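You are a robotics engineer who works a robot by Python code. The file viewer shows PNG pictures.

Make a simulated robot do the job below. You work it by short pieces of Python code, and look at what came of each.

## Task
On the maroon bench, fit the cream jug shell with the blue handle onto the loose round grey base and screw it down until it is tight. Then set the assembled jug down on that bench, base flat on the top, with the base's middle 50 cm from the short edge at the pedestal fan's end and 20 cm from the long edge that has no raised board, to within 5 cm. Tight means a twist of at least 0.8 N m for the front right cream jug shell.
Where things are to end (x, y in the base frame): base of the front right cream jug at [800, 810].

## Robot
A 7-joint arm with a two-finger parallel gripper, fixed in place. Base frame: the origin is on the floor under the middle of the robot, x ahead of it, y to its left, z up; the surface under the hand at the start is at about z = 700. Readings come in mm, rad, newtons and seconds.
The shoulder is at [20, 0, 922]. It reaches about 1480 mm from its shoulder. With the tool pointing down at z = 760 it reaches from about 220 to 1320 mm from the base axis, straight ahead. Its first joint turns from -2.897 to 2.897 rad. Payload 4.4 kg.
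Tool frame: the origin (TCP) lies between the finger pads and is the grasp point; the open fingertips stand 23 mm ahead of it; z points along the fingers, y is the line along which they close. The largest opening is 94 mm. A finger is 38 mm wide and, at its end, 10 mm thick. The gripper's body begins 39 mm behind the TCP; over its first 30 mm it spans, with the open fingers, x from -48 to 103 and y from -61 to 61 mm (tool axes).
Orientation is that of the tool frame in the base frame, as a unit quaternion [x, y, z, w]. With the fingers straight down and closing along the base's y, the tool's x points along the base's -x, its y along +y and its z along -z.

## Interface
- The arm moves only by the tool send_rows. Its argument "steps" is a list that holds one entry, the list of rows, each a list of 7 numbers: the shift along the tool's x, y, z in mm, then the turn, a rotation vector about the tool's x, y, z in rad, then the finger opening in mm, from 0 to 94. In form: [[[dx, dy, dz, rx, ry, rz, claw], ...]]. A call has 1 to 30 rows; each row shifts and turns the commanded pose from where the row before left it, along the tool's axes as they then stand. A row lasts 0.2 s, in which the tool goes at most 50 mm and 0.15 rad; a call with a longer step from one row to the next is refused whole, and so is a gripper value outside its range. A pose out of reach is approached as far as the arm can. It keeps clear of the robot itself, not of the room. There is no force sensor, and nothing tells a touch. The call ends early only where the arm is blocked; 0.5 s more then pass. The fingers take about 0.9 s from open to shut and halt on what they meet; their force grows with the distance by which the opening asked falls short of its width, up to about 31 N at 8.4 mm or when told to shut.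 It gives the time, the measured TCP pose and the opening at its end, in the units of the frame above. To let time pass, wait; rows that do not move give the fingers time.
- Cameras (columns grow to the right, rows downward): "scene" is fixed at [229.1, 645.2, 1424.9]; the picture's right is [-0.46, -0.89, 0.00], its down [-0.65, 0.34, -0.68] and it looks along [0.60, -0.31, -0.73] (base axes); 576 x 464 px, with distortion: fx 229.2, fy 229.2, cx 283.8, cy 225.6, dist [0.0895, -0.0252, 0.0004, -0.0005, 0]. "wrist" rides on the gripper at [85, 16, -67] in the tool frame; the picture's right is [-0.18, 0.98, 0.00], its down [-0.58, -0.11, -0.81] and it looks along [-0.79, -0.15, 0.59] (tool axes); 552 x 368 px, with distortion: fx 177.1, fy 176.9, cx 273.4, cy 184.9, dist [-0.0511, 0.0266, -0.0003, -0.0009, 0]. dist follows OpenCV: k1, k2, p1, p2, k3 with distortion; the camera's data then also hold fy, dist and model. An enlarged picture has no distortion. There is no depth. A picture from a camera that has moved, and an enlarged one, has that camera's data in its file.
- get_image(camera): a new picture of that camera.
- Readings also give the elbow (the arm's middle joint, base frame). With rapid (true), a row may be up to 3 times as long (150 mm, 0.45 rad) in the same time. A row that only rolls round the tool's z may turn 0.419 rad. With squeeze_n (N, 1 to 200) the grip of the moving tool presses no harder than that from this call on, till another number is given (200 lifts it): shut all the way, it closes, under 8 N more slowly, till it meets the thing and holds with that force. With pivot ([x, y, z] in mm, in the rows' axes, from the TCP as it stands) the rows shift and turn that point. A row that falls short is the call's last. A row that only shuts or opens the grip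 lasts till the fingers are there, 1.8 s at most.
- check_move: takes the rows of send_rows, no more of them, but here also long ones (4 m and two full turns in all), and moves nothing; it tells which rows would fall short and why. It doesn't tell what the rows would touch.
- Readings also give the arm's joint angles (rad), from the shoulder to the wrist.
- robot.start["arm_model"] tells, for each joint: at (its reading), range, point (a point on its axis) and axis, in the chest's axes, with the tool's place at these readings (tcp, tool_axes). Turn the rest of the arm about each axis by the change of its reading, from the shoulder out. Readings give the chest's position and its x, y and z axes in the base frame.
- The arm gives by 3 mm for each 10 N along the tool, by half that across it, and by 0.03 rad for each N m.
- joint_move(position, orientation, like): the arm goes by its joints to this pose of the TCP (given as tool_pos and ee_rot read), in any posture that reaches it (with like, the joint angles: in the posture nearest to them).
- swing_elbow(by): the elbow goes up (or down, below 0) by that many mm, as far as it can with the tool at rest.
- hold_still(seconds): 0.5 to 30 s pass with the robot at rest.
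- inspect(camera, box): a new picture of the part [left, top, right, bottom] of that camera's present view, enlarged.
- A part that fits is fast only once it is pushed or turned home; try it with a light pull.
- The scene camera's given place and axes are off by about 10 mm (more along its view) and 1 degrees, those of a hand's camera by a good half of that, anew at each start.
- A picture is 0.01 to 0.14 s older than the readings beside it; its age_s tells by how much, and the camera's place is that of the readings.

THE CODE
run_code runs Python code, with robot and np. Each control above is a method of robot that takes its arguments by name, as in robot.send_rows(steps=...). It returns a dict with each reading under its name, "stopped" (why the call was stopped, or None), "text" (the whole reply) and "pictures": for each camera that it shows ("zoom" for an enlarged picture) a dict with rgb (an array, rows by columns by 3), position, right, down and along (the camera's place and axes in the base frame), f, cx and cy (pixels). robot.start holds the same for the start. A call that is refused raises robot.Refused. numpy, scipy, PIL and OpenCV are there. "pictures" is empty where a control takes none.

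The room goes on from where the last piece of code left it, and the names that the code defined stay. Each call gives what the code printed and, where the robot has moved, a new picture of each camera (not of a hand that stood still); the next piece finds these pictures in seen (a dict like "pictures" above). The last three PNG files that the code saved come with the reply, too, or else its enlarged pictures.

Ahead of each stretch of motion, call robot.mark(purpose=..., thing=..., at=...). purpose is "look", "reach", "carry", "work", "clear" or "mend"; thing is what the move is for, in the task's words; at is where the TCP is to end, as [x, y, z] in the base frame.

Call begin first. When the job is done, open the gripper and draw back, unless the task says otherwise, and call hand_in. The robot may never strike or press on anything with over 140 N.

Request:
begin()

```text
The code runs in /workdir/runs/start0.
t: 0.0
tool_pos: [790.8, -4.8, 1034.7]
ee_rot: [0.0, 1.0, 0.0, 0.0]
gripper_width: 94.1
joint angles: [0.005, 0.145, 0.3, 1.761, 0.0, 0.935, -0.005]
elbow: [258.3, 0.9, 1540.9]
chest position: [0.5, -0.3, 923.4]
chest axes: [[1.0, -0.0002, 0.0], [0.0002, 1.0, 0.0], [0.0, 0.0, 1.0]]
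at 0 s; pictures: scene, wrist
```

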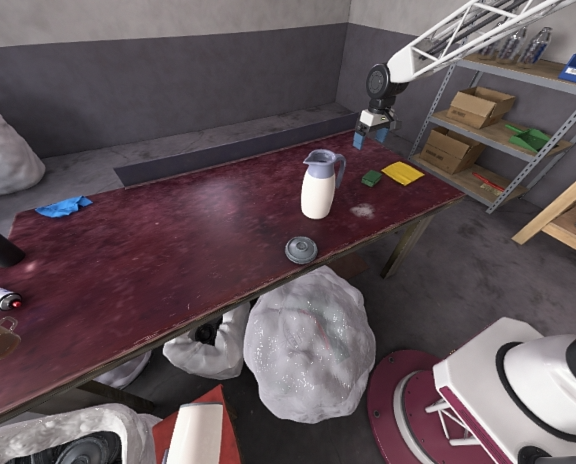

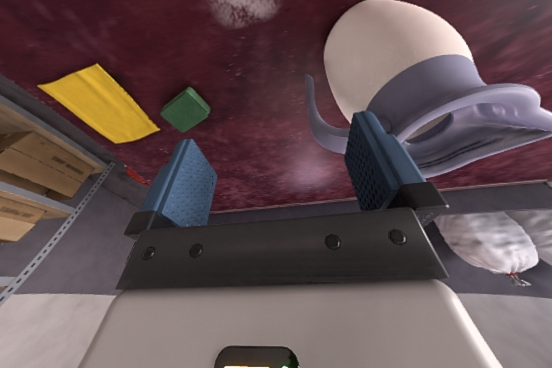

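```python
import json
print(robot.start.keys())
print(robot.start['text'])
print(json.dumps(robot.start['arm_model'],default=str))
for k,p in robot.start['pictures'].items():
    print(k,{a:(b if a!='rgb' else b.shape) for a,b in p.items()})
from PIL import Image
r=robot.inspect(camera='scene',box=[270,135,366,231]); z1=r['pictures']['zoom']
print({a:(b if a!='rgb' else b.shape) for a,b in z1.items()})
r=robot.inspect(camera='scene',box=[265,215,340,285]); z2=r['pictures']['zoom']
print({a:(b if a!='rgb' else b.shape) for a,b in z2.items()})
```

```text
dict_keys(['stopped', 'text', 't', 'tool_pos', 'ee_rot', 'gripper_width', 'joint angles', 'elbow', 'chest position', 'chest axes', 'pictures', 'arm_model'])
t: 0.0
tool_pos: [790.8, -4.8, 1034.7]
ee_rot: [0.0, 1.0, 0.0, 0.0]
gripper_width: 94.1
joint angles: [0.005, 0.145, 0.3, 1.761, 0.0, 0.935, -0.005]
elbow: [258.3, 0.9, 1540.9]
chest position: [0.5, -0.3, 923.4]
chest axes: [[1.0, -0.0002, 0.0], [0.0002, 1.0, 0.0], [0.0, 0.0, 1.0]]
{"at": [0.00593, 0.14486, 0.2995, 1.76156, -0.00017, 0.93567, -0.00576], "range": [[-2.86234, 2.86234], [-1.46608, 2.05949], [-0.45379, 1.65806], [0.03491, 2.56563], [-2.86234, 2.86234], [-2.00713, 2.00713], [-3.00197, 3.00197]], "point": [[20.0, 0.0, -221.9], [20.0, 0.0, 0.0], [68.8, -0.3, 334.5], [258.3, -1.4, 618.6], [448.0, -2.6, 539.6], [789.6, -4.6, 287.9], [789.6, -4.6, 217.9]], "axis": [[0.0, 0.0, -1.0], [0.006, 1.0, 0.0], [0.006, 1.0, 0.0], [0.006, 1.0, 0.0], [0.805, -0.0048, -0.5932], [0.0059, 1.0, -0.0001], [0.0001, -0.0001, -1.0]], "slides": [false, false, false, false, false, false, false], "tcp": [789.7, -4.6, 110.9], "tool_axes": [[-1.0, 0.0002, -0.0001], [0.0002, 1.0, -0.0001], [0.0001, -0.0001, -1.0]]}
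scene {'position': array([ 229.1,  645.2, 1424.9]), 'right': array([-0.4602, -0.8878,  0.    ]), 'down': array([-0.65  ,  0.3369, -0.6812]), 'along': array([ 0.6048, -0.3135, -0.7321]), 'f': 229.2, 'cx': 283.8, 'cy': 225.6, 'fy': 229.2, 'dist': array([ 0.0895, -0.0252,  0.0004, -0.0005,  0.    ]), 'model': 'radial', 'age_s': 0.045, 'rgb': (464, 576, 3)}
wrist {'position': array([ 705.5,   10.5, 1100.9]), 'right': array([ 1.848e-01,  9.828e-01, -5.000e-04]), 'down': array([ 0.5809, -0.1089,  0.8067]), 'along': array([ 0.7927, -0.1493, -0.591 ]), 'f': 177.1, 'cx': 273.4, 'cy': 184.9, 'fy': 176.9, 'dist': array([-0.0511,  0.0266, -0.0003, -0.0009,  0.    ]), 'model': 'radial', 'age_s': 0.043, 'rgb': (368, 552, 3)}
{'position': array([ 229.1,  645.2, 1424.9]), 'right': array([-0.4602, -0.8878,  0.    ]), 'down': array([-0.65  ,  0.3369, -0.6812]), 'along': array([ 0.6048, -0.3135, -0.7321]), 'f': 1113.1, 'cx': 123.9, 'cy': 434.4, 'age_s': 0.045, 'rgb': (461, 576, 3)}
{'position': array([ 229.1,  645.2, 1424.9]), 'right': array([-0.4602, -0.8878,  0.    ]), 'down': array([-0.65  ,  0.3369, -0.6812]), 'along': array([ 0.6048, -0.3135, -0.7321]), 'f': 1517.7, 'cx': 164.9, 'cy': 70.1, 'age_s': 0.045, 'rgb': (461, 576, 3)}
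at 0 s; pictures: 002_zoom.png, 003_zoom.png
```

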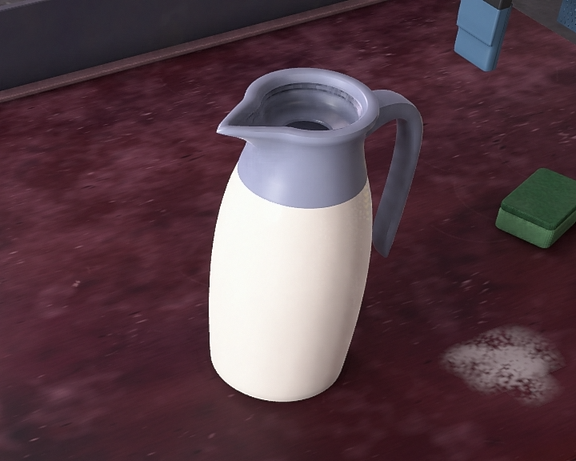

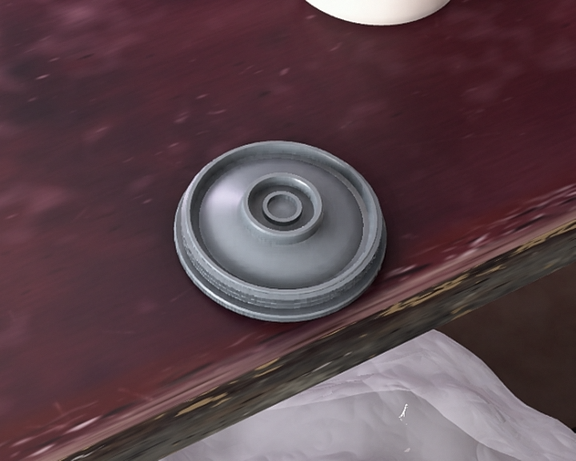

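```python
import cv2
from scipy.spatial.transform import Rotation as Rot
def ray(p,u,v):
    if 'dist' in p and p.get('dist') is not None:
        K=np.array([[p['f'],0,p['cx']],[0,p.get('fy',p['f']),p['cy']],[0,0,1]])
        xy=cv2.undistortPointsIter(np.array([[[u,v]]],float),K,np.array(p['dist'],float),None,None,(3,100,1e-9))[0,0]
    else:
        xy=[(u-p['cx'])/p['f'],(v-p['cy'])/p['f']]
    d=np.array(p['right'])*xy[0]+np.array(p['down'])*xy[1]+np.array(p['along'])
    return np.array(p['position'],float),d/np.linalg.norm(d)
def onz(p,u,v,z):
    o,d=ray(p,u,v); return o+d*(z-o[2])/d[2]
def proj(p,P):
    P=np.atleast_2d(np.array(P,float))-np.array(p['position'])
    c=np.stack([P@p['right'],P@p['down'],P@p['along']],1)
    x=c[:,0]/c[:,2];y=c[:,1]/c[:,2]
    if p.get('dist') is not None:
        k1,k2,p1,p2,k3=p['dist'];r2=x*x+y*y;f=1+k1*r2+k2*r2**2+k3*r2**3
        x,y=x*f+2*p1*x*y+p2*(r2+2*x*x),y*f+p1*(r2+2*y*y)+2*p2*x*y
    return np.stack([p['f']*x+p['cx'],p.get('fy',p['f'])*y+p['cy']],1)
def tri(obs):
    A=np.zeros((3,3));b=np.zeros(3)
    for p,u,v in obs:
        o,d=ray(p,u,v);M=np.eye(3)-np.outer(d,d);A+=M;b+=M@o
    X=np.linalg.solve(A,b)
    res=[np.linalg.norm(np.cross(X-ray(p,u,v)[0],ray(p,u,v)[1])) for p,u,v in obs]
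    return X,res
S0=robot.start['pictures']['scene'];W0=robot.start['pictures']['wrist']
for n,(u,v) in dict(bc=(282,240),bl=(174,232),br=(387,232),bn=(283,322)).items(): print(n,onz(z2,u,v,700))
for n,(u,v) in dict(n=(280,402),l=(211,358),r=(345,368)).items(): print(n,onz(z1,u,v,700))
for n,(u,v) in dict(corner_fr=(465,194),far=(355,128),nearL=(0,415),farL=(18,213),board=(124,187)).items(): print(n,onz(S0,u,v,700))
Image.fromarray(S0['rgb']).resize((1152*1,928*1),Image.LANCZOS).save('s.png')
r=robot.inspect(camera='wrist',box=[290,0,552,190]); zw=r['pictures']['zoom'];Image.fromarray(zw['rgb']).save('w.png')
r=robot.inspect(camera='scene',box=[330,90,430,190]); z3=r['pictures']['zoom'];Image.fromarray(z3['rgb']).save('g.png')
```

```text
bc [674.36485126 336.46028088 700.        ]
bl [708.93573471 390.38953634 700.        ]
br [650.75912949 278.1574848  700.        ]
bn [624.59294107 365.01568196 700.        ]
n [798.19623942 189.4498826  700.        ]
l [877.9069728 215.6675602 700.       ]
r [807.96288215 110.59677228 700.        ]
corner_fr [ 615.29514762 -519.17232987  700.        ]
far [1419.63296383 -526.37157001  700.        ]
nearL [ 596.69972239 1200.90458346  700.        ]
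farL [1411.17182893 1300.11955476  700.        ]
board [1418.47722926  911.32856128  700.        ]
at 0 s; pictures: s.png, w.png, g.png
```

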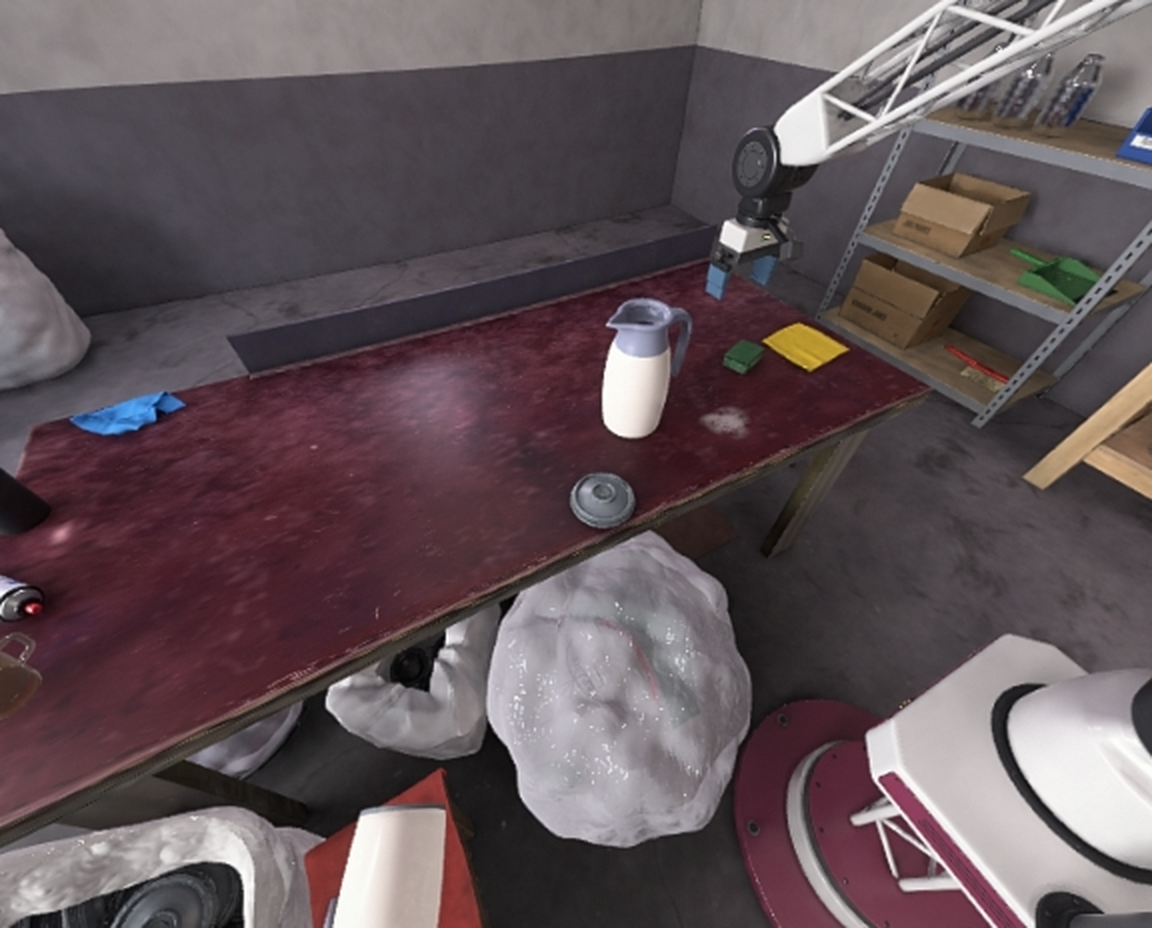

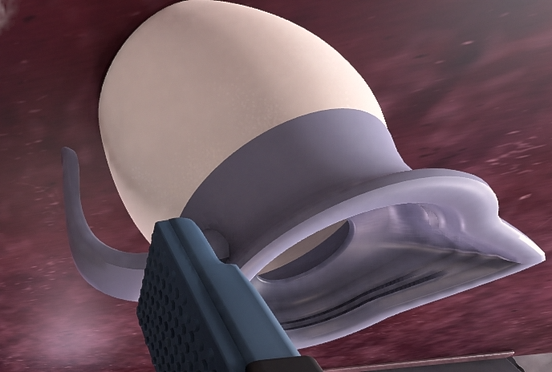

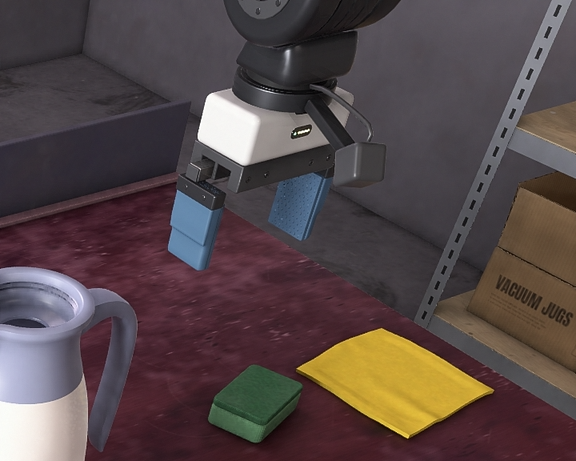

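```python
print('spout',tri([(z1,218,131),(zw,546,257)]))
print('handle tip',tri([(z1,386,256),(zw,66,148)]))
# fingertips
T=np.array(robot.start['tool_pos'])
pts=[T+[sx*19,sy*y,-23] for sy in (1,-1) for y in (47,57) for sx in (-1,1)]
print(np.c_[np.array(pts),proj(z3,pts),proj(W0,pts)].round(1))
r=robot.inspect(camera='scene',box=[295,140,355,190]); z4=r['pictures']['zoom'];Image.fromarray(z4['rgb']).resize((1152,922),Image.LANCZOS).save('s.png')
r=robot.inspect(camera='scene',box=[345,110,405,160]); z5=r['pictures']['zoom'];Image.fromarray(z5['rgb']).resize((1152,922),Image.LANCZOS).save('g.png')
r=robot.inspect(camera='scene',box=[278,230,326,270]); z6=r['pictures']['zoom'];Image.fromarray(z6['rgb']).resize((1152,922),Image.LANCZOS).save('b.png')
print((proj(z5,pts)*2+.5).round(1))
```

```text
spout (array([850.10888988, 243.51920395, 967.68327172]), [np.float64(0.44427353897085037), np.float64(0.44427353897099364)])
handle tip (array([846.33245735,  45.89764703, 777.84991985]), [np.float64(5.601290651462719), np.float64(5.601290651462796)])
[[ 771.8   42.2 1011.7  223.9  260.9  348.8  120.9]
 [ 809.8   42.2 1011.7  191.1  239.   341.2  165. ]
 [ 771.8   52.2 1011.7  213.6  264.   366.9  118.3]
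 [ 809.8   52.2 1011.7  180.9  241.9  355.1  163.3]
 [ 771.8  -51.8 1011.7  317.5  233.   198.5  144.1]
 [ 809.8  -51.8 1011.7  283.3  212.5  222.3  179.3]
 [ 771.8  -61.8 1011.7  327.1  230.1  184.8  146.4]
 [ 809.8  -61.8 1011.7  292.8  209.8  211.   180.7]]
[[405.5 681. ]
 [274.9 593.9]
 [364.4 693.3]
 [234.4 605.5]
 [777.5 570.2]
 [641.6 489. ]
 [815.6 558.9]
 [679.1 478.2]]
at 0 s; pictures: s.png, g.png, b.png
```

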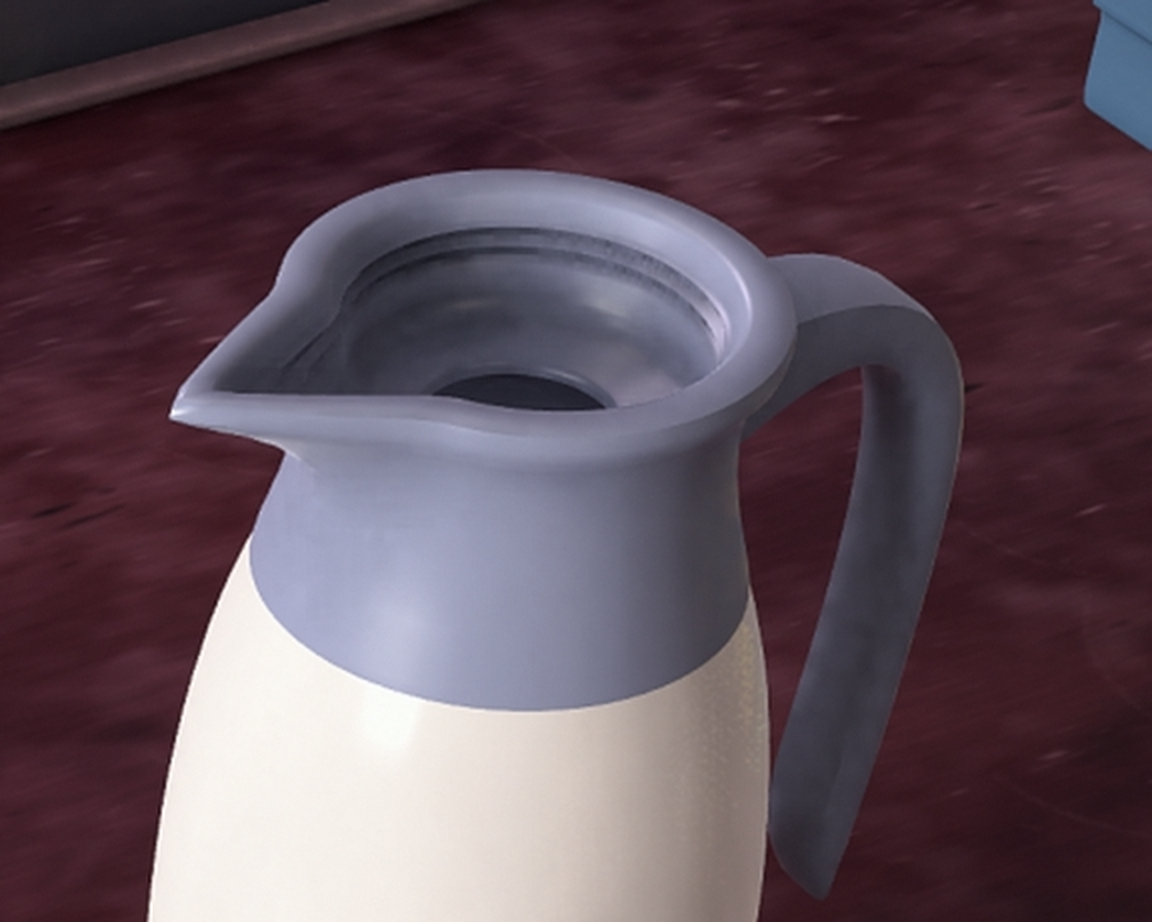

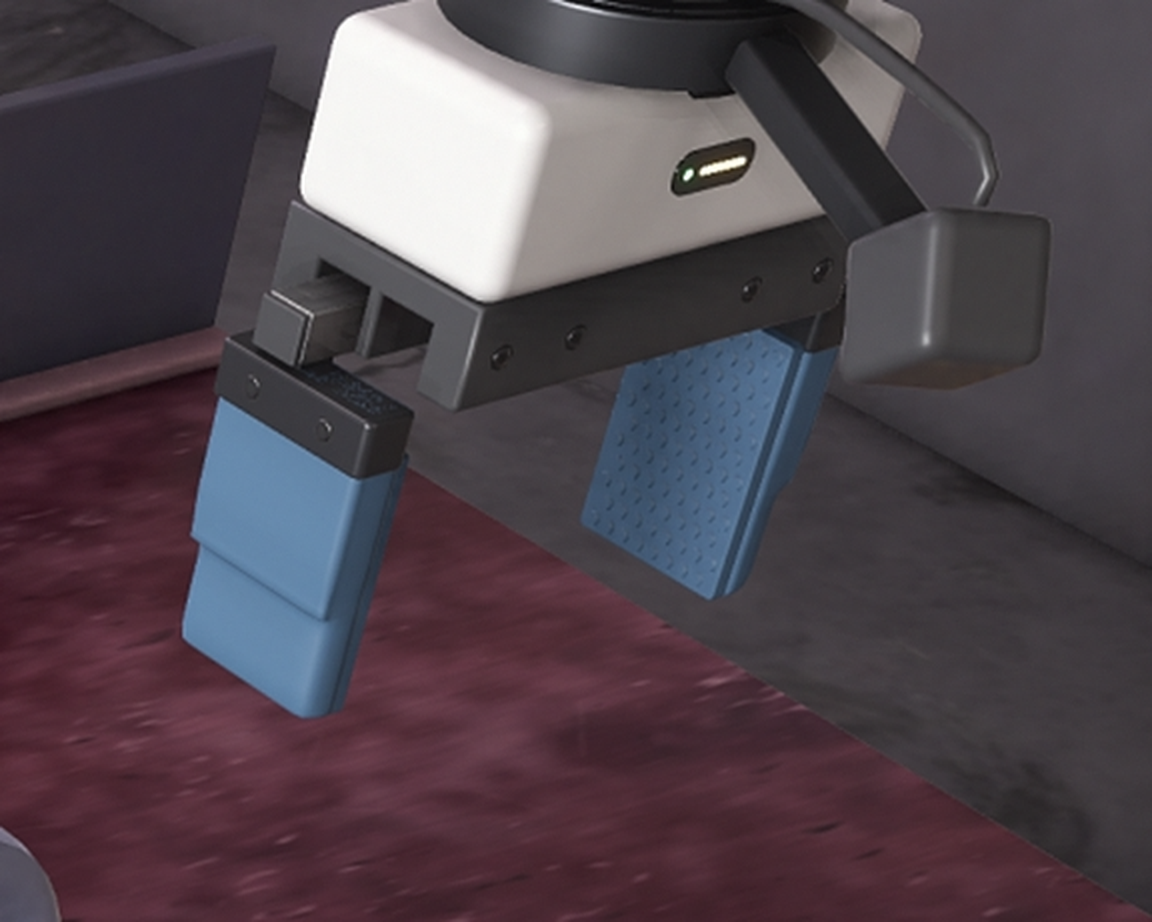

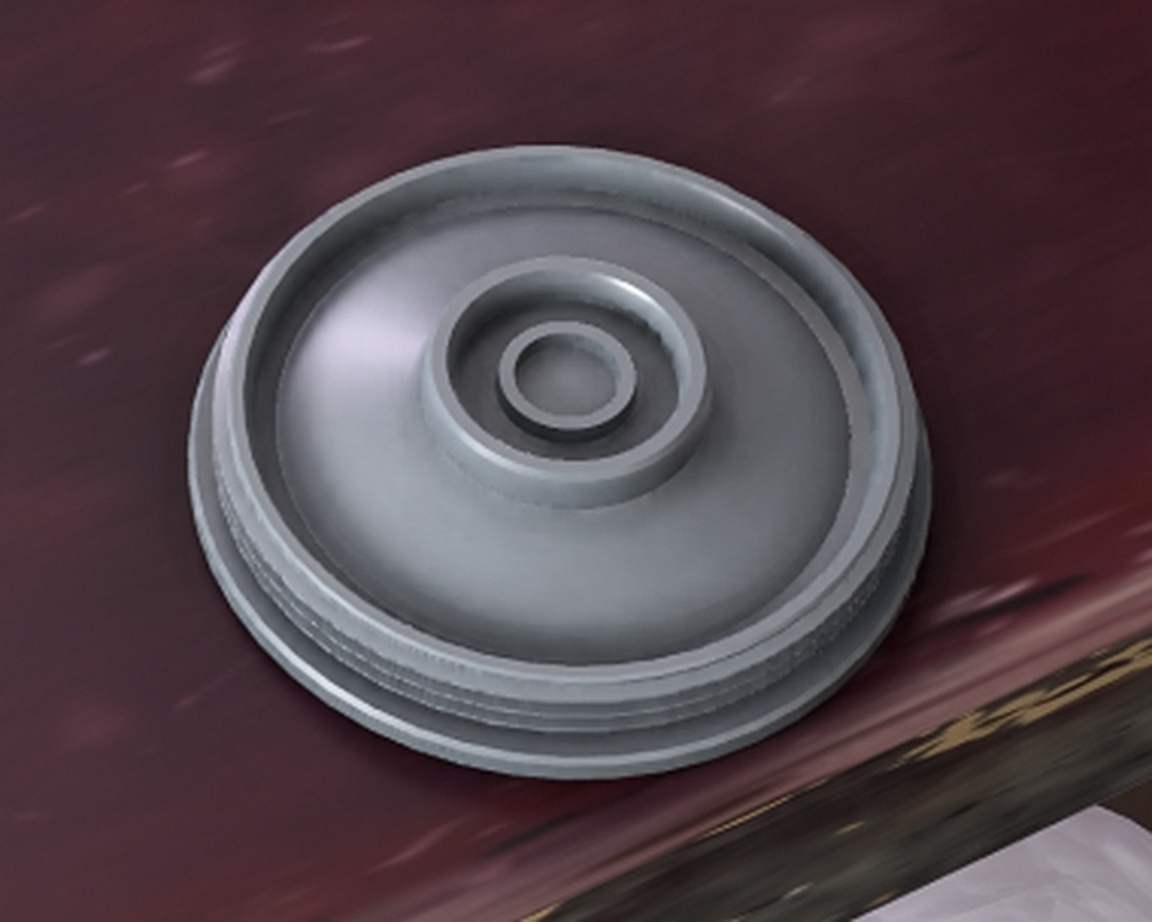

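```python
def zoom(cam,box,name,s=2):
    z=robot.inspect(camera=cam,box=box)['pictures']['zoom']
    h,w=z['rgb'].shape[:2]
    z=dict(z);z['rgb']=np.array(Image.fromarray(z['rgb']).resize((w*s,h*s),Image.LANCZOS))
    z['f']*=s;z['cx']=(z['cx']+.5)*s-.5;z['cy']=(z['cy']+.5)*s-.5
    if name: Image.fromarray(z['rgb']).save(name)
    return z
def up(z,s=2):
    h,w=z['rgb'].shape[:2]
    z=dict(z);z['rgb']=np.array(Image.fromarray(z['rgb']).resize((w*s,h*s),Image.LANCZOS))
    z['f']*=s;z['cx']=(z['cx']+.5)*s-.5;z['cy']=(z['cy']+.5)*s-.5
    if 'fy' in z: z['fy']*=s
    return z
wa=zoom('wrist',[130,90,450,300],'w.png')
wb=zoom('wrist',[300,0,552,180],'w2.png')
sj=zoom('scene',[280,145,360,225],'s.png')
print(proj(wa,pts).round(1))
```

```text
[[751.1 118.8]
 [723.7 269.9]
 [814.1 108.9]
 [771.7 264.1]
 [239.  198.8]
 [320.9 318.6]
 [191.8 206.2]
 [282.6 323.2]]
at 0 s; pictures: w.png, w2.png, s.png
```

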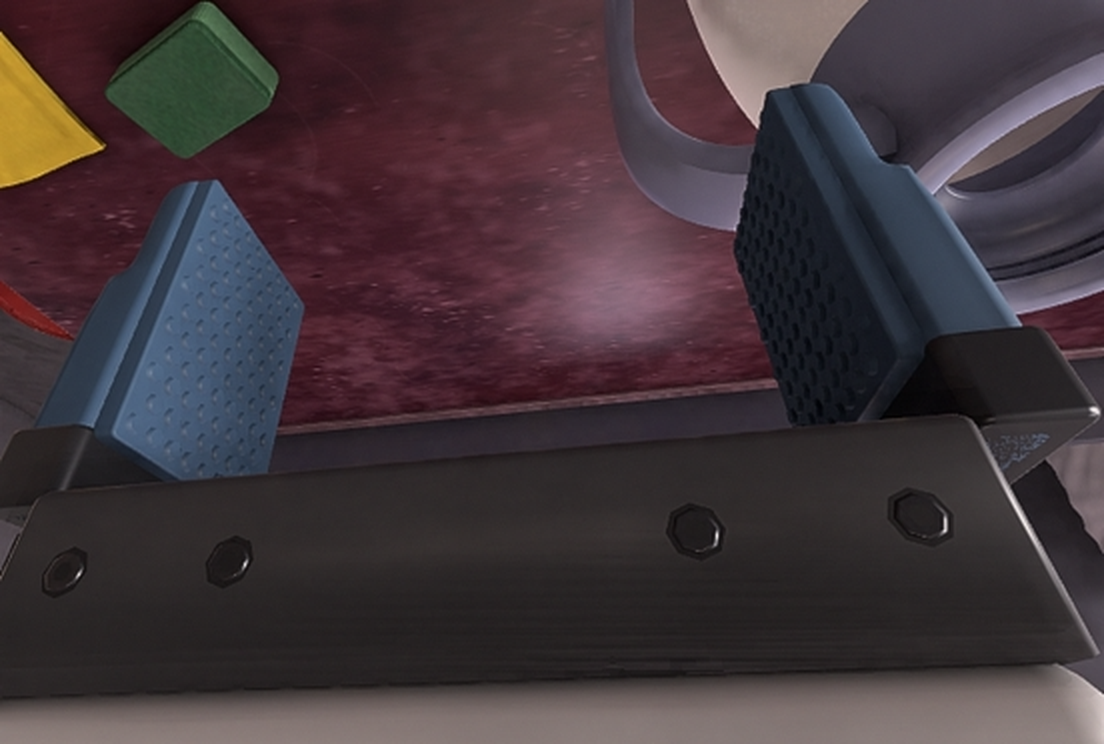

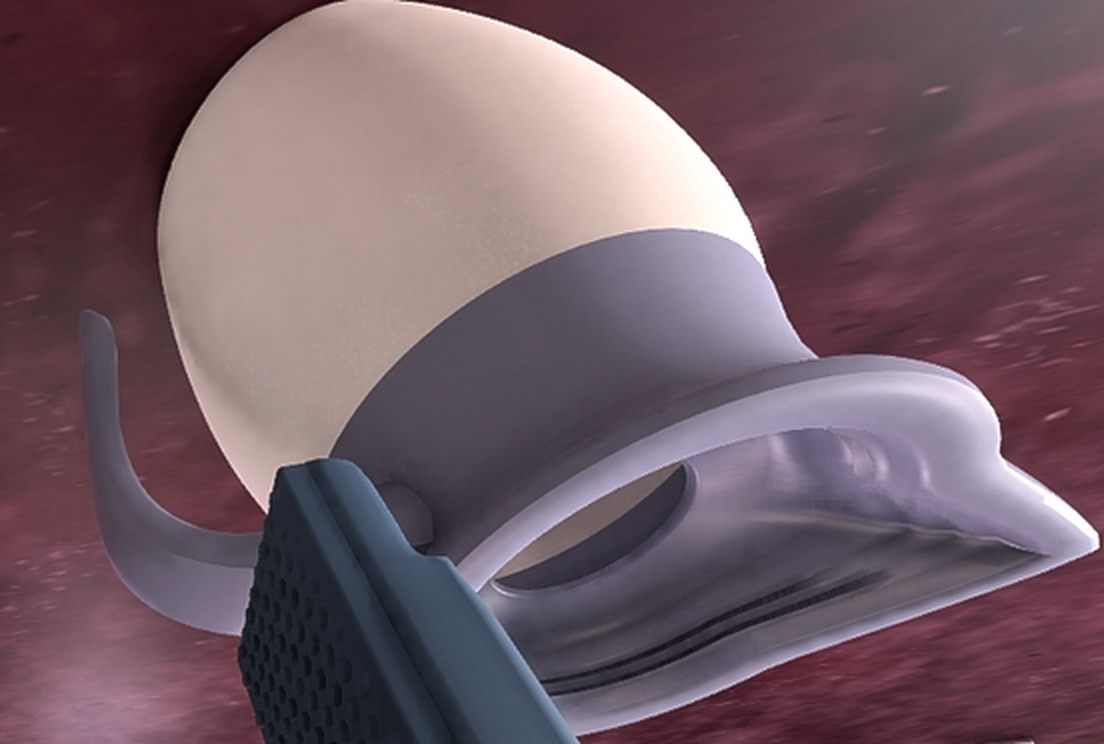

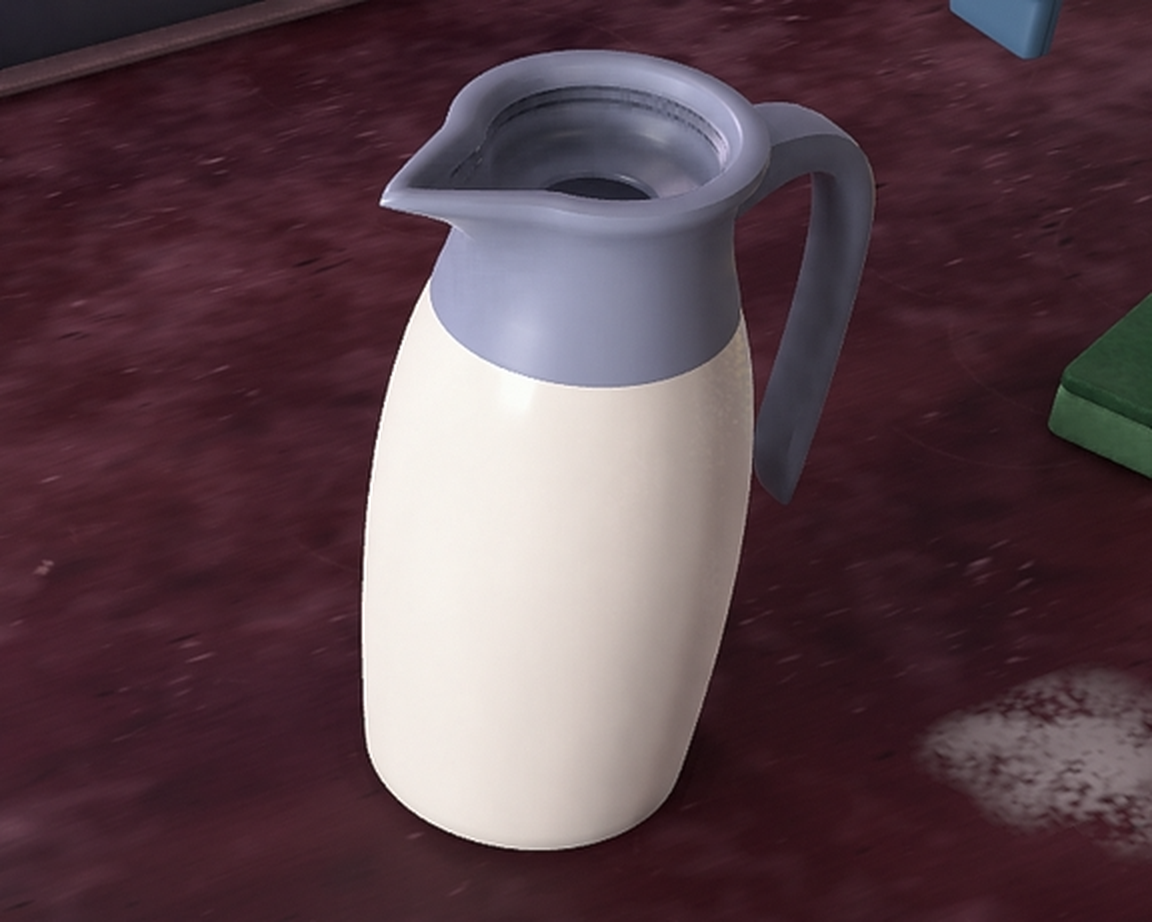

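```python
wc=zoom('wrist',[30,40,230,173],'w.png')
sc=zoom('scene',[355,145,430,205],'s.png')
```

```text
at 0 s; pictures: w.png, s.png
```

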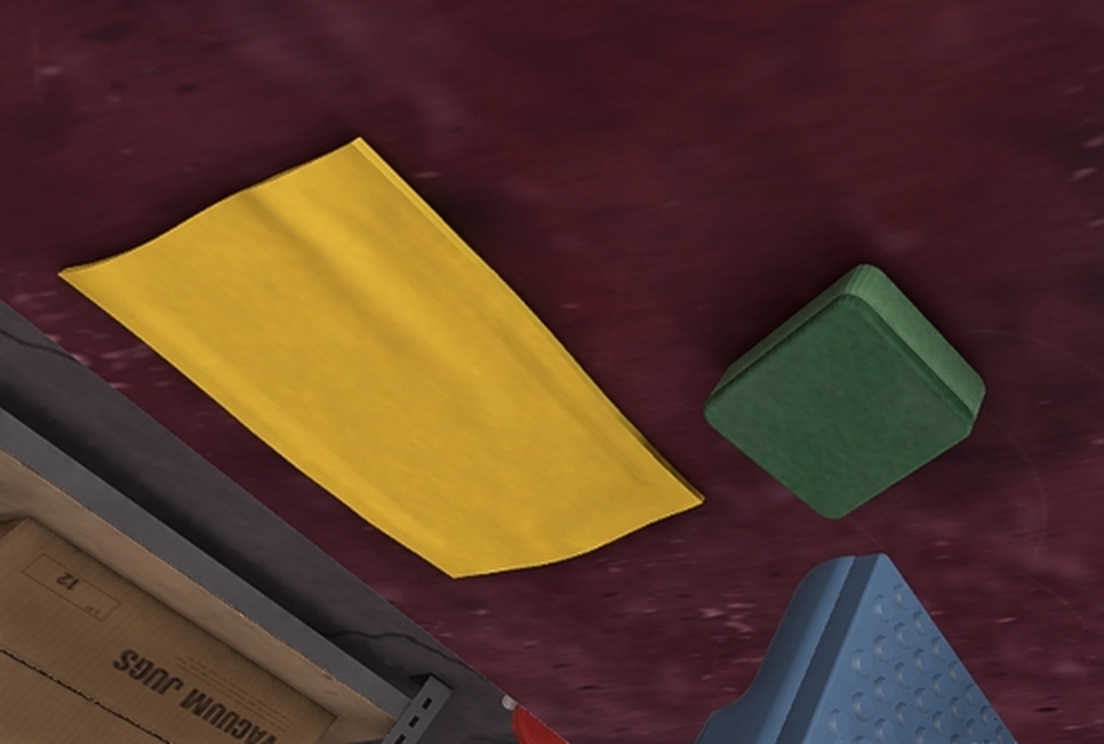

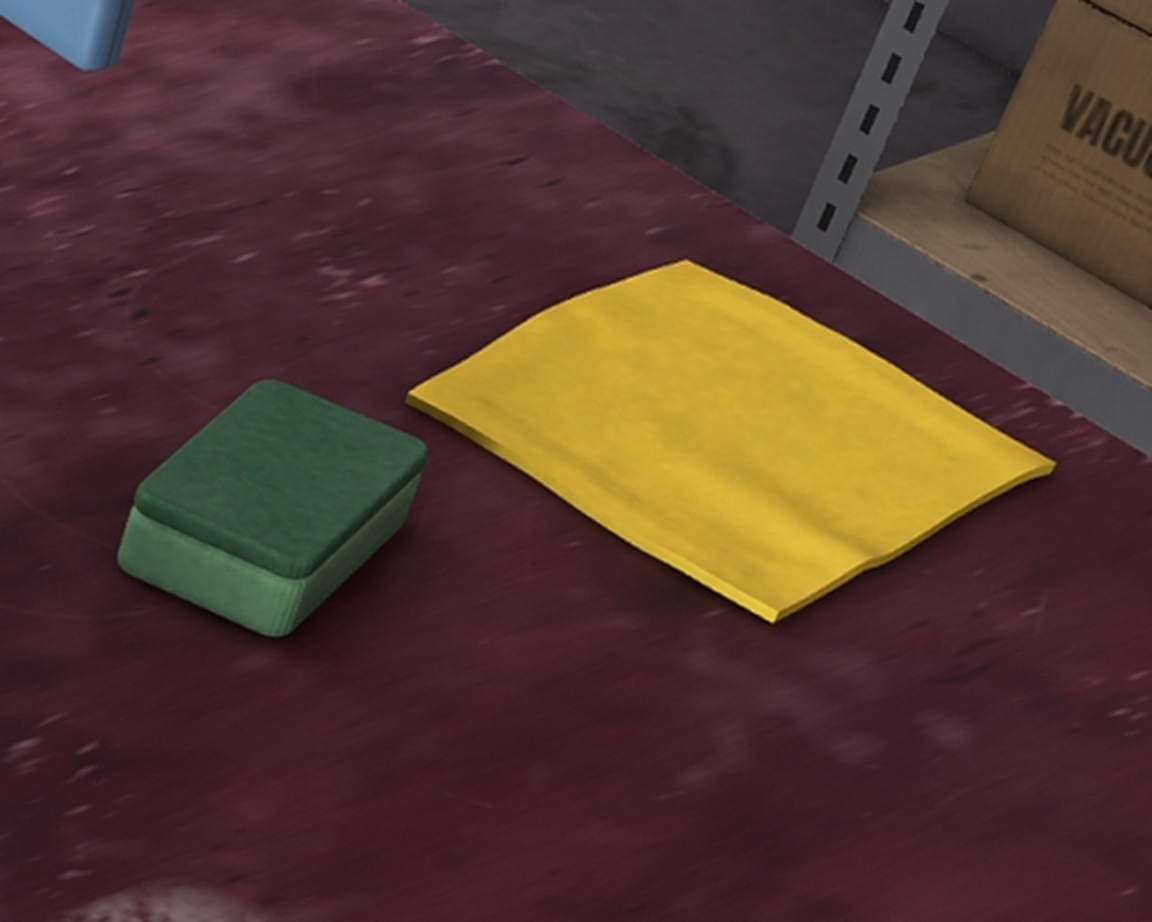

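```python
from scipy.optimize import least_squares
from scipy.ndimage import map_coordinates, gaussian_filter
def pose(r): return np.array(r['tool_pos'],float),Rot.from_quat(r['ee_rot']).as_matrix()
def corr(p,d,Rt=None):
    q=dict(p);R=np.eye(3) if Rt is None else Rt
    dR=Rot.from_rotvec(R@d[3:6]).as_matrix()
    q['position']=np.array(p['position'])+R@d[:3]
    for k in('right','down','along'): q[k]=dR@np.array(p[k])
    return q
def snap(p,P,rng=8,ch=None,sig=1.5):
    # refine a polyline of edge points along its normals
    P=np.array(P,float);im=p['rgb'].astype(float)
    im=np.stack([gaussian_filter(im[...,c],sig) for c in range(3)],-1)
    t=np.gradient(P,axis=0);n=np.c_[-t[:,1],t[:,0]];n/=np.linalg.norm(n,axis=1)[:,None]
    out=[];s=np.arange(-rng,rng+.01,.25)
    for a,b in zip(P,n):
        q=a+s[:,None]*b
        v=np.stack([map_coordinates(im[...,c],[q[:,1],q[:,0]],order=3,prefilter=False,mode='nearest') for c in range(3)],-1)
        g=np.linalg.norm(np.gradient(v,axis=0),axis=1);out.append(q[np.argmax(g)])
    return np.array(out)
def circ_res(p,UV,c,r,ax=None):
    # signed pixel distance from points to projected circle
    th=np.linspace(0,2*np.pi,721)
    if ax is None: e1,e2=np.array([1.,0,0]),np.array([0,1.,0])
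    else:
        e1=np.cross([0,1.,0],ax);e1/=np.linalg.norm(e1);e2=np.cross(ax,e1)
    C=proj(p,np.array(c)+r*(np.cos(th)[:,None]*e1+np.sin(th)[:,None]*e2))
    UV=np.array(UV,float)
    d=((UV[:,None]-C[None,:-1])**2).sum(-1);i=d.argmin(1)
    t=C[i+1]-C[(i-1)%720];t/=np.linalg.norm(t,axis=1)[:,None]
    e=UV-C[i];return e[:,0]*t[:,1]-e[:,1]*t[:,0]
z5u=up(z5);z4u=up(z4);z6u=up(z6)
seam_s=snap(z4u,[(252,570),(270,610),(300,642),(350,674),(400,694),(460,707),(530,711),(600,704),(660,686),(710,657),(740,622)])
seam_w=snap(wb,[(338,444),(370,396),(420,344),(480,297),(550,258),(620,234),(680,229),(730,240),(755,255)])
bot_s=snap(sj,[(385,795),(415,818),(460,838),(500,847),(540,850),(580,846),(620,834),(655,812)])
rim_s=snap(z4u,[(300,236),(340,204),(400,181),(460,171),(520,169),(590,176),(660,196),(720,224),(760,254)])
rim_w=snap(wb,[(850,354),(890,356),(930,366),(965,383),(990,408)])
hole_s=snap(z4u,[(445,389),(480,378),(520,373),(560,381),(595,398)])
hole_w=snap(wb,[(503,587),(530,589),(570,582),(610,563),(650,535),(680,500),(686,475)],rng=5)
ties=[((sc,775,622),(wc,360,138)),((sc,1055,466),(wc,59,273)),((sc,686,261),(wc,454,577)),((sc,409,392),(wc,702,503)),((z4u,170,413),(wb,1099,541))]
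T0,R0=pose(robot.start)
def fp(x,y,z): return T0+R0@np.array([x,y,z])
def res0(x,show=False):
    ds,dw=x[:6],x[6:12];cx,cy,zs,rs,zt,rb,zr,rr,zh,rh,fw,fz=x[12:24]
    S=lambda p:corr(p,ds);W=lambda p:corr(p,dw,R0)
    o={}
    o['pr']=np.r_[ds[:3]/8,ds[3:]/.012,dw[:3]/5,dw[3:]/.008,(zt-700)/5,(fw-18.5)/.7,(fz-22.5)/.7]
    o['fs']=(proj(S(z5u),[fp(-fw,57,fz),fp(fw,57,fz),fp(-fw,-47,fz),fp(fw,-47,fz)])-[(183,637),(310,720),(581,522),(712,600)]).ravel()/4
    o['fw']=(proj(W(wa),[fp(fw,47,fz),fp(-fw,47,fz),fp(fw,-47,fz),fp(-fw,-47,fz)])-[(768,90),(735,252),(217,180),(303,306)]).ravel()/3
    o['ss']=circ_res(S(z4u),seam_s,[cx,cy,zs],rs)/1.5;o['sw']=circ_res(W(wb),seam_w,[cx,cy,zs],rs)/1.5
    o['b']=circ_res(S(sj),bot_s,[cx,cy,zt+1],rb)/2
    o['rs']=circ_res(S(z4u),rim_s,[cx,cy,zr],rr)/4;o['rw']=circ_res(W(wb),rim_w,[cx,cy,zr],rr)/15
    o['hs']=circ_res(S(z4u),hole_s,[cx,cy,zh],rh)/4;o['hw']=circ_res(W(wb),hole_w,[cx,cy,zh],rh)/4
    l=[]
    for i,(a,b) in enumerate(ties):
        X=x[24+3*i:27+3*i];l+=list((proj(S(a[0]),X)[0]-a[1:])/3)+list((proj(W(b[0]),X)[0]-b[1:])/3)
        if i<4:l.append((X[2]-zt-3)/2)
    o['t']=np.array(l)
    if show:
        for k,v in o.items():print(k,v.round(1))
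    return np.concatenate(list(o.values()))
x0=np.r_[np.zeros(12),850,160,910,55,700,58,965,52,920,25,18.5,22.5,np.concatenate([tri(t)[0] for t in ties])]
sol=least_squares(res0,x0,x_scale='jac');x=sol.x;res0(x,True)
np.set_printoptions(suppress=True,linewidth=160)
sd=np.sqrt(np.diag(np.linalg.inv(sol.jac.T@sol.jac)))
print(x[:12].round(3));print(sd[:12].round(3));print(x[12:24].round(1));print(sd[12:24].round(1));print(x[24:].reshape(-1,3).round(1))
DS,DW=x[:6].copy(),x[6:12].copy()
```

```text
pr [-0.4  0.8  0.7 -0.6 -0.1 -1.  -1.5 -0.3  0.7 -0.7 -1.  -0.5  0.3 -0.2
  0. ]
fs [ 0.   0.1 -0.7  0.2  0.2 -0.  -0.2 -0.2]
fw [ 0.  -0.  -0.1  0.1 -0.6 -0.1  0.4  0.2]
ss [ 0.6 -0.1 -0.3 -0.2 -0.2 -0.4 -0.2  0.   0.1  0.5  0.9]
sw [-0.5 -0.3 -0.4 -0.3 -0.2  0.3  1.   2.2 -3. ]
b [ 0.4  0.1  0.1  0.  -0.1 -0.  -0.2 -0.3]
rs [ 0.4  0.1 -0.1 -0.2 -0.2 -0.2 -0.2 -0.   0.2]
rw [-0.8 -0.6 -0.2  0.2  0.6]
hs [ 2.1 -0.3 -0.5 -0.5 -0.4]
hw [-1.   0.   0.1  0.2  0.1 -0.   0.1]
t [-0.5 -0.2 -0.4 -0.1 -0.3  0.5 -0.   0.5 -0.1  0.3  0.3  0.   0.3  0.
  0.  -0.1  0.1 -0.1  0.1  0.1  0.1  0.3  0.1  0.4]
[-2.803  6.511  5.302 -0.007 -0.001 -0.012 -7.297 -1.411  3.32  -0.006 -0.008 -0.004]
[4.679 4.024 4.613 0.003 0.004 0.004 0.661 0.591 0.935 0.003 0.005 0.004]
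[852.4 148.1 909.7  53.7 701.7  63.5 972.1  53.5 942.6  20.8  18.3  22.5]
[1.  0.9 1.2 0.4 2.7 1.5 1.1 0.8 1.3 0.9 0.3 0.7]
[[ 786.2 -350.9  704.1]
 [ 803.1 -508.1  705.2]
 [ 960.2 -495.4  704.8]
 [ 943.6 -339.   704.8]
 [ 852.4  235.2  970.8]]
at 0 s; pictures: none, as the robot has not moved
```

```python
SC=lambda p:corr(p,DS)
def sil(p,u,v,c):
    o,d=ray(p,u,v);t=-((o[:2]-c)@d[:2])/(d[:2]@d[:2]);X=o+t*d;return np.linalg.norm(X[:2]-c).round(1),X[2].round(1)
c=x[12:14]
for uv in [(738,470),(741,520),(748,580),(283,460),(265,505),(795,320),(769,750)]: print(uv,sil(SC(z4u),*uv,c))
for uv in [(362,620),(370,480),(753,430),(742,540),(715,660),(680,775),(366,740)]: print(uv,sil(SC(sj),*uv,c))
def fitc(p,UV,z,c0,r0):
    s=least_squares(lambda a:circ_res(p,UV,[a[0],a[1],z],a[2]),[*c0,r0]);return s.x.round(1),np.std(s.fun).round(2)
bfl=snap(z6u,[(190,440),(197,510),(230,590),(290,665),(380,732),(480,769),(590,779),(700,764),(800,716),(880,636)])
btop=snap(z6u,[(290,245),(350,197),(430,163),(520,147),(600,150),(690,172),(780,216),(840,265)])
bin_=snap(z6u,[(246,440),(275,520),(340,590),(430,640),(520,662),(620,664),(720,641)],rng=5)
for z in (700,702): print('flange',z,fitc(SC(z6u),bfl,z,(675,336),63))
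for z in (712,716,720,724): print('top',z,fitc(SC(z6u),btop,z,(675,336),58),fitc(SC(z6u),bin_,z,(675,336),55))
thr=[(345,290),(380,253),(440,234),(520,227),(590,236),(660,264),(705,300)]
for z in (958,962,966,970): print('thread',z,fitc(SC(z4u),thr,z,c,40))
for n,(u,v) in dict(corner_fr=(465,194),far=(355,128),nearL=(0,415),nearM=(200,317),farL=(18,213)).items(): print(n,onz(SC(S0),u,v,701))
```

```text
(738, 470) (np.float64(46.4), np.float64(940.1))
(741, 520) (np.float64(48.9), np.float64(928.5))
(748, 580) (np.float64(52.7), np.float64(914.6))
(283, 460) (np.float64(48.0), np.float64(931.0))
(265, 505) (np.float64(50.9), np.float64(919.9))
(795, 320) (np.float64(52.1), np.float64(975.8))
(769, 750) (np.float64(64.0), np.float64(873.7))
(362, 620) (np.float64(67.6), np.float64(757.9))
(370, 480) (np.float64(68.8), np.float64(825.2))
(753, 430) (np.float64(65.1), np.float64(866.2))
(742, 540) (np.float64(69.1), np.float64(818.3))
(715, 660) (np.float64(68.4), np.float64(760.2))
(680, 775) (np.float64(64.1), np.float64(698.5))
(366, 740) (np.float64(62.2), np.float64(694.8))
flange 700 (array([679. , 328.8,  62.6]), np.float64(1.89))
flange 702 (array([677.8, 329.7,  62.4]), np.float64(1.89))
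top 712 (array([681.2, 325.8,  59.6]), np.float64(0.95)) (array([682.7, 326.6,  53.4]), np.float64(3.25))
top 716 (array([678.7, 327.6,  59.2]), np.float64(0.95)) (array([680.1, 328.4,  53.1]), np.float64(3.25))
top 720 (array([676.1, 329.4,  58.9]), np.float64(0.95)) (array([677.6, 330.2,  52.8]), np.float64(3.25))
top 724 (array([673.6, 331.2,  58.6]), np.float64(0.95)) (array([675.1, 332. ,  52.5]), np.float64(3.25))
thread 958 (array([865.1, 139. ,  39.5]), np.float64(0.86))
thread 962 (array([859.7, 143.3,  39.2]), np.float64(0.86))
thread 966 (array([854.3, 147.7,  38.9]), np.float64(0.86))
thread 970 (array([848.9, 152. ,  38.5]), np.float64(0.86))
corner_fr [ 606.85595394 -543.27278285  701.        ]
far [1427.71978451 -562.15191406  701.        ]
nearL [ 601.82803063 1198.87380359  701.        ]
nearM [605.61935278 740.74675896 701.        ]
farL [1419.41227572 1289.30610679  701.        ]
at 0 s; pictures: none, as the robot has not moved
```

```python
Rdown=Rot.from_quat([0,1,0,0]).as_matrix()
def Ryaw(psi): return Rot.from_rotvec([0,0,psi]).as_matrix()@Rdown
CMD=dict(p=T0.copy(),R=R0.copy(),psi=0.0,g=94.0)
LOG=[]
def rows_from(poses):
    p,R=CMD['p'],CMD['R'];rows=[]
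    for P,Q,g in poses:
        rows.append([*(R.T@(P-p)),*Rot.from_matrix(R.T@Q).as_rotvec(),g]);p,R=P,Q
    return [[float(round(v,5)) for v in r] for r in rows]
def yaw_of(R):
    M=R@Rdown.T;return np.arctan2(M[1,0]-M[0,1],M[0,0]+M[1,1])
def report(r):
    P,R=pose(r);e=Rot.from_matrix(R@CMD['R'].T).as_rotvec()
    print('t',r['t'],'stop',r['stopped'],'pos',P,'dpos',(P-CMD['p']).round(1),'drot',e.round(4),'g',r['gripper_width'],'q',r['joint angles'])
def send(poses,psi=None,check=False,**kw):
    rows=rows_from(poses)
    if check:
        print(robot.check_move(steps=[rows])['text']);return
    r=robot.send_rows(steps=[rows],**kw)
    CMD['p'],CMD['R'],CMD['g']=np.array(poses[-1][0],float),poses[-1][1],poses[-1][2]
    if psi is not None: CMD['psi']=psi
    LOG.append(r);report(r);return r
def ease(n,a=.3):
    t=(np.arange(n*50)+.5)/(n*50);v=np.minimum(1,np.minimum(t,1-t)/a);v=np.sin(v*np.pi/2)**2 if False else v
    s=np.cumsum(v);s/=s[-1];return s[49::50]
def line(P,psi,g,n,a=.3,p0=None,psi0=None,g0=None):
    p0=CMD['p'] if p0 is None else np.array(p0,float);psi0=CMD['psi'] if psi0 is None else psi0;g0=CMD['g'] if g0 is None else g0
    return [(p0+(np.array(P,float)-p0)*s,Ryaw(psi0+(psi-psi0)*s),g0+(g-g0)*s) for s in ease(n,a)]
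tgt=[852.4,148.1,1028]
ps=line(tgt,np.pi/2,30,14,a=.22)
print(np.abs(np.array(rows_from(ps))).max(0));send(ps,check=True)
robot.mark(purpose='reach',thing='cream jug shell',at=tgt)
r=send(ps,psi=np.pi/2);print(r['text'],r['pictures'].keys())
```

```text
[15.07337 12.50391  0.61355  0.       0.       0.14385 93.04857]
every row is in reach
t 3.6 stop None pos [ 851.5  148.6 1026.5] dpos [-0.9  0.5 -1.5] drot [-0.0014  0.0042  0.0028] g 34.1 q [-0.178, 0.253, 0.29, 1.625, -0.003, 0.976, -1.393]
t: 3.6
tool_pos: [851.5, 148.6, 1026.5]
ee_rot: [0.708, -0.706, -0.001, 0.002]
gripper_width: 34.1
joint angles: [-0.178, 0.253, 0.29, 1.625, -0.003, 0.976, -1.393]
elbow: [315.8, 49.8, 1516.3]
joints allow a turn about the tool's z of: [4.363, -1.571]
chest position: [0.5, -0.3, 923.4]
chest axes: [[1.0, 0.0, 0.0], [0.0, 1.0, 0.0], [0.0, 0.0, 1.0]] dict_keys([])
at 4 s; pictures: scene, wrist
```

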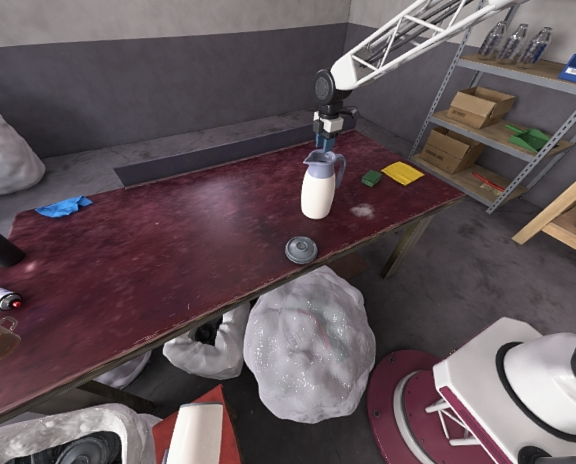

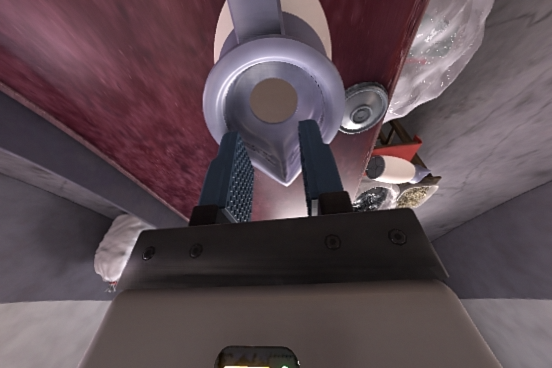

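```python
r1=robot.get_image(camera='wrist');print(r1['text'])
W1=r1['pictures']['wrist'];print({k:v for k,v in W1.items() if k!='rgb'})
w1a=zoom('wrist',[160,20,400,190],'w.png')
w1b=zoom('wrist',[320,75,410,140],'w2.png')
s1a=zoom('scene',[290,100,370,170],'s.png')
```

```text
taken
{'position': array([ 835.9,   64.1, 1092.8]), 'right': array([-0.9834,  0.1816,  0.0014]), 'down': array([0.1089, 0.5833, 0.8049]), 'along': array([ 0.1453,  0.7917, -0.5934]), 'f': 177.1, 'cx': 273.4, 'cy': 184.9, 'fy': 176.9, 'dist': array([-0.0511,  0.0266, -0.0003, -0.0009,  0.    ]), 'model': 'radial', 'age_s': 0.048}
at 4 s; pictures: w.png, w2.png, s.png
```

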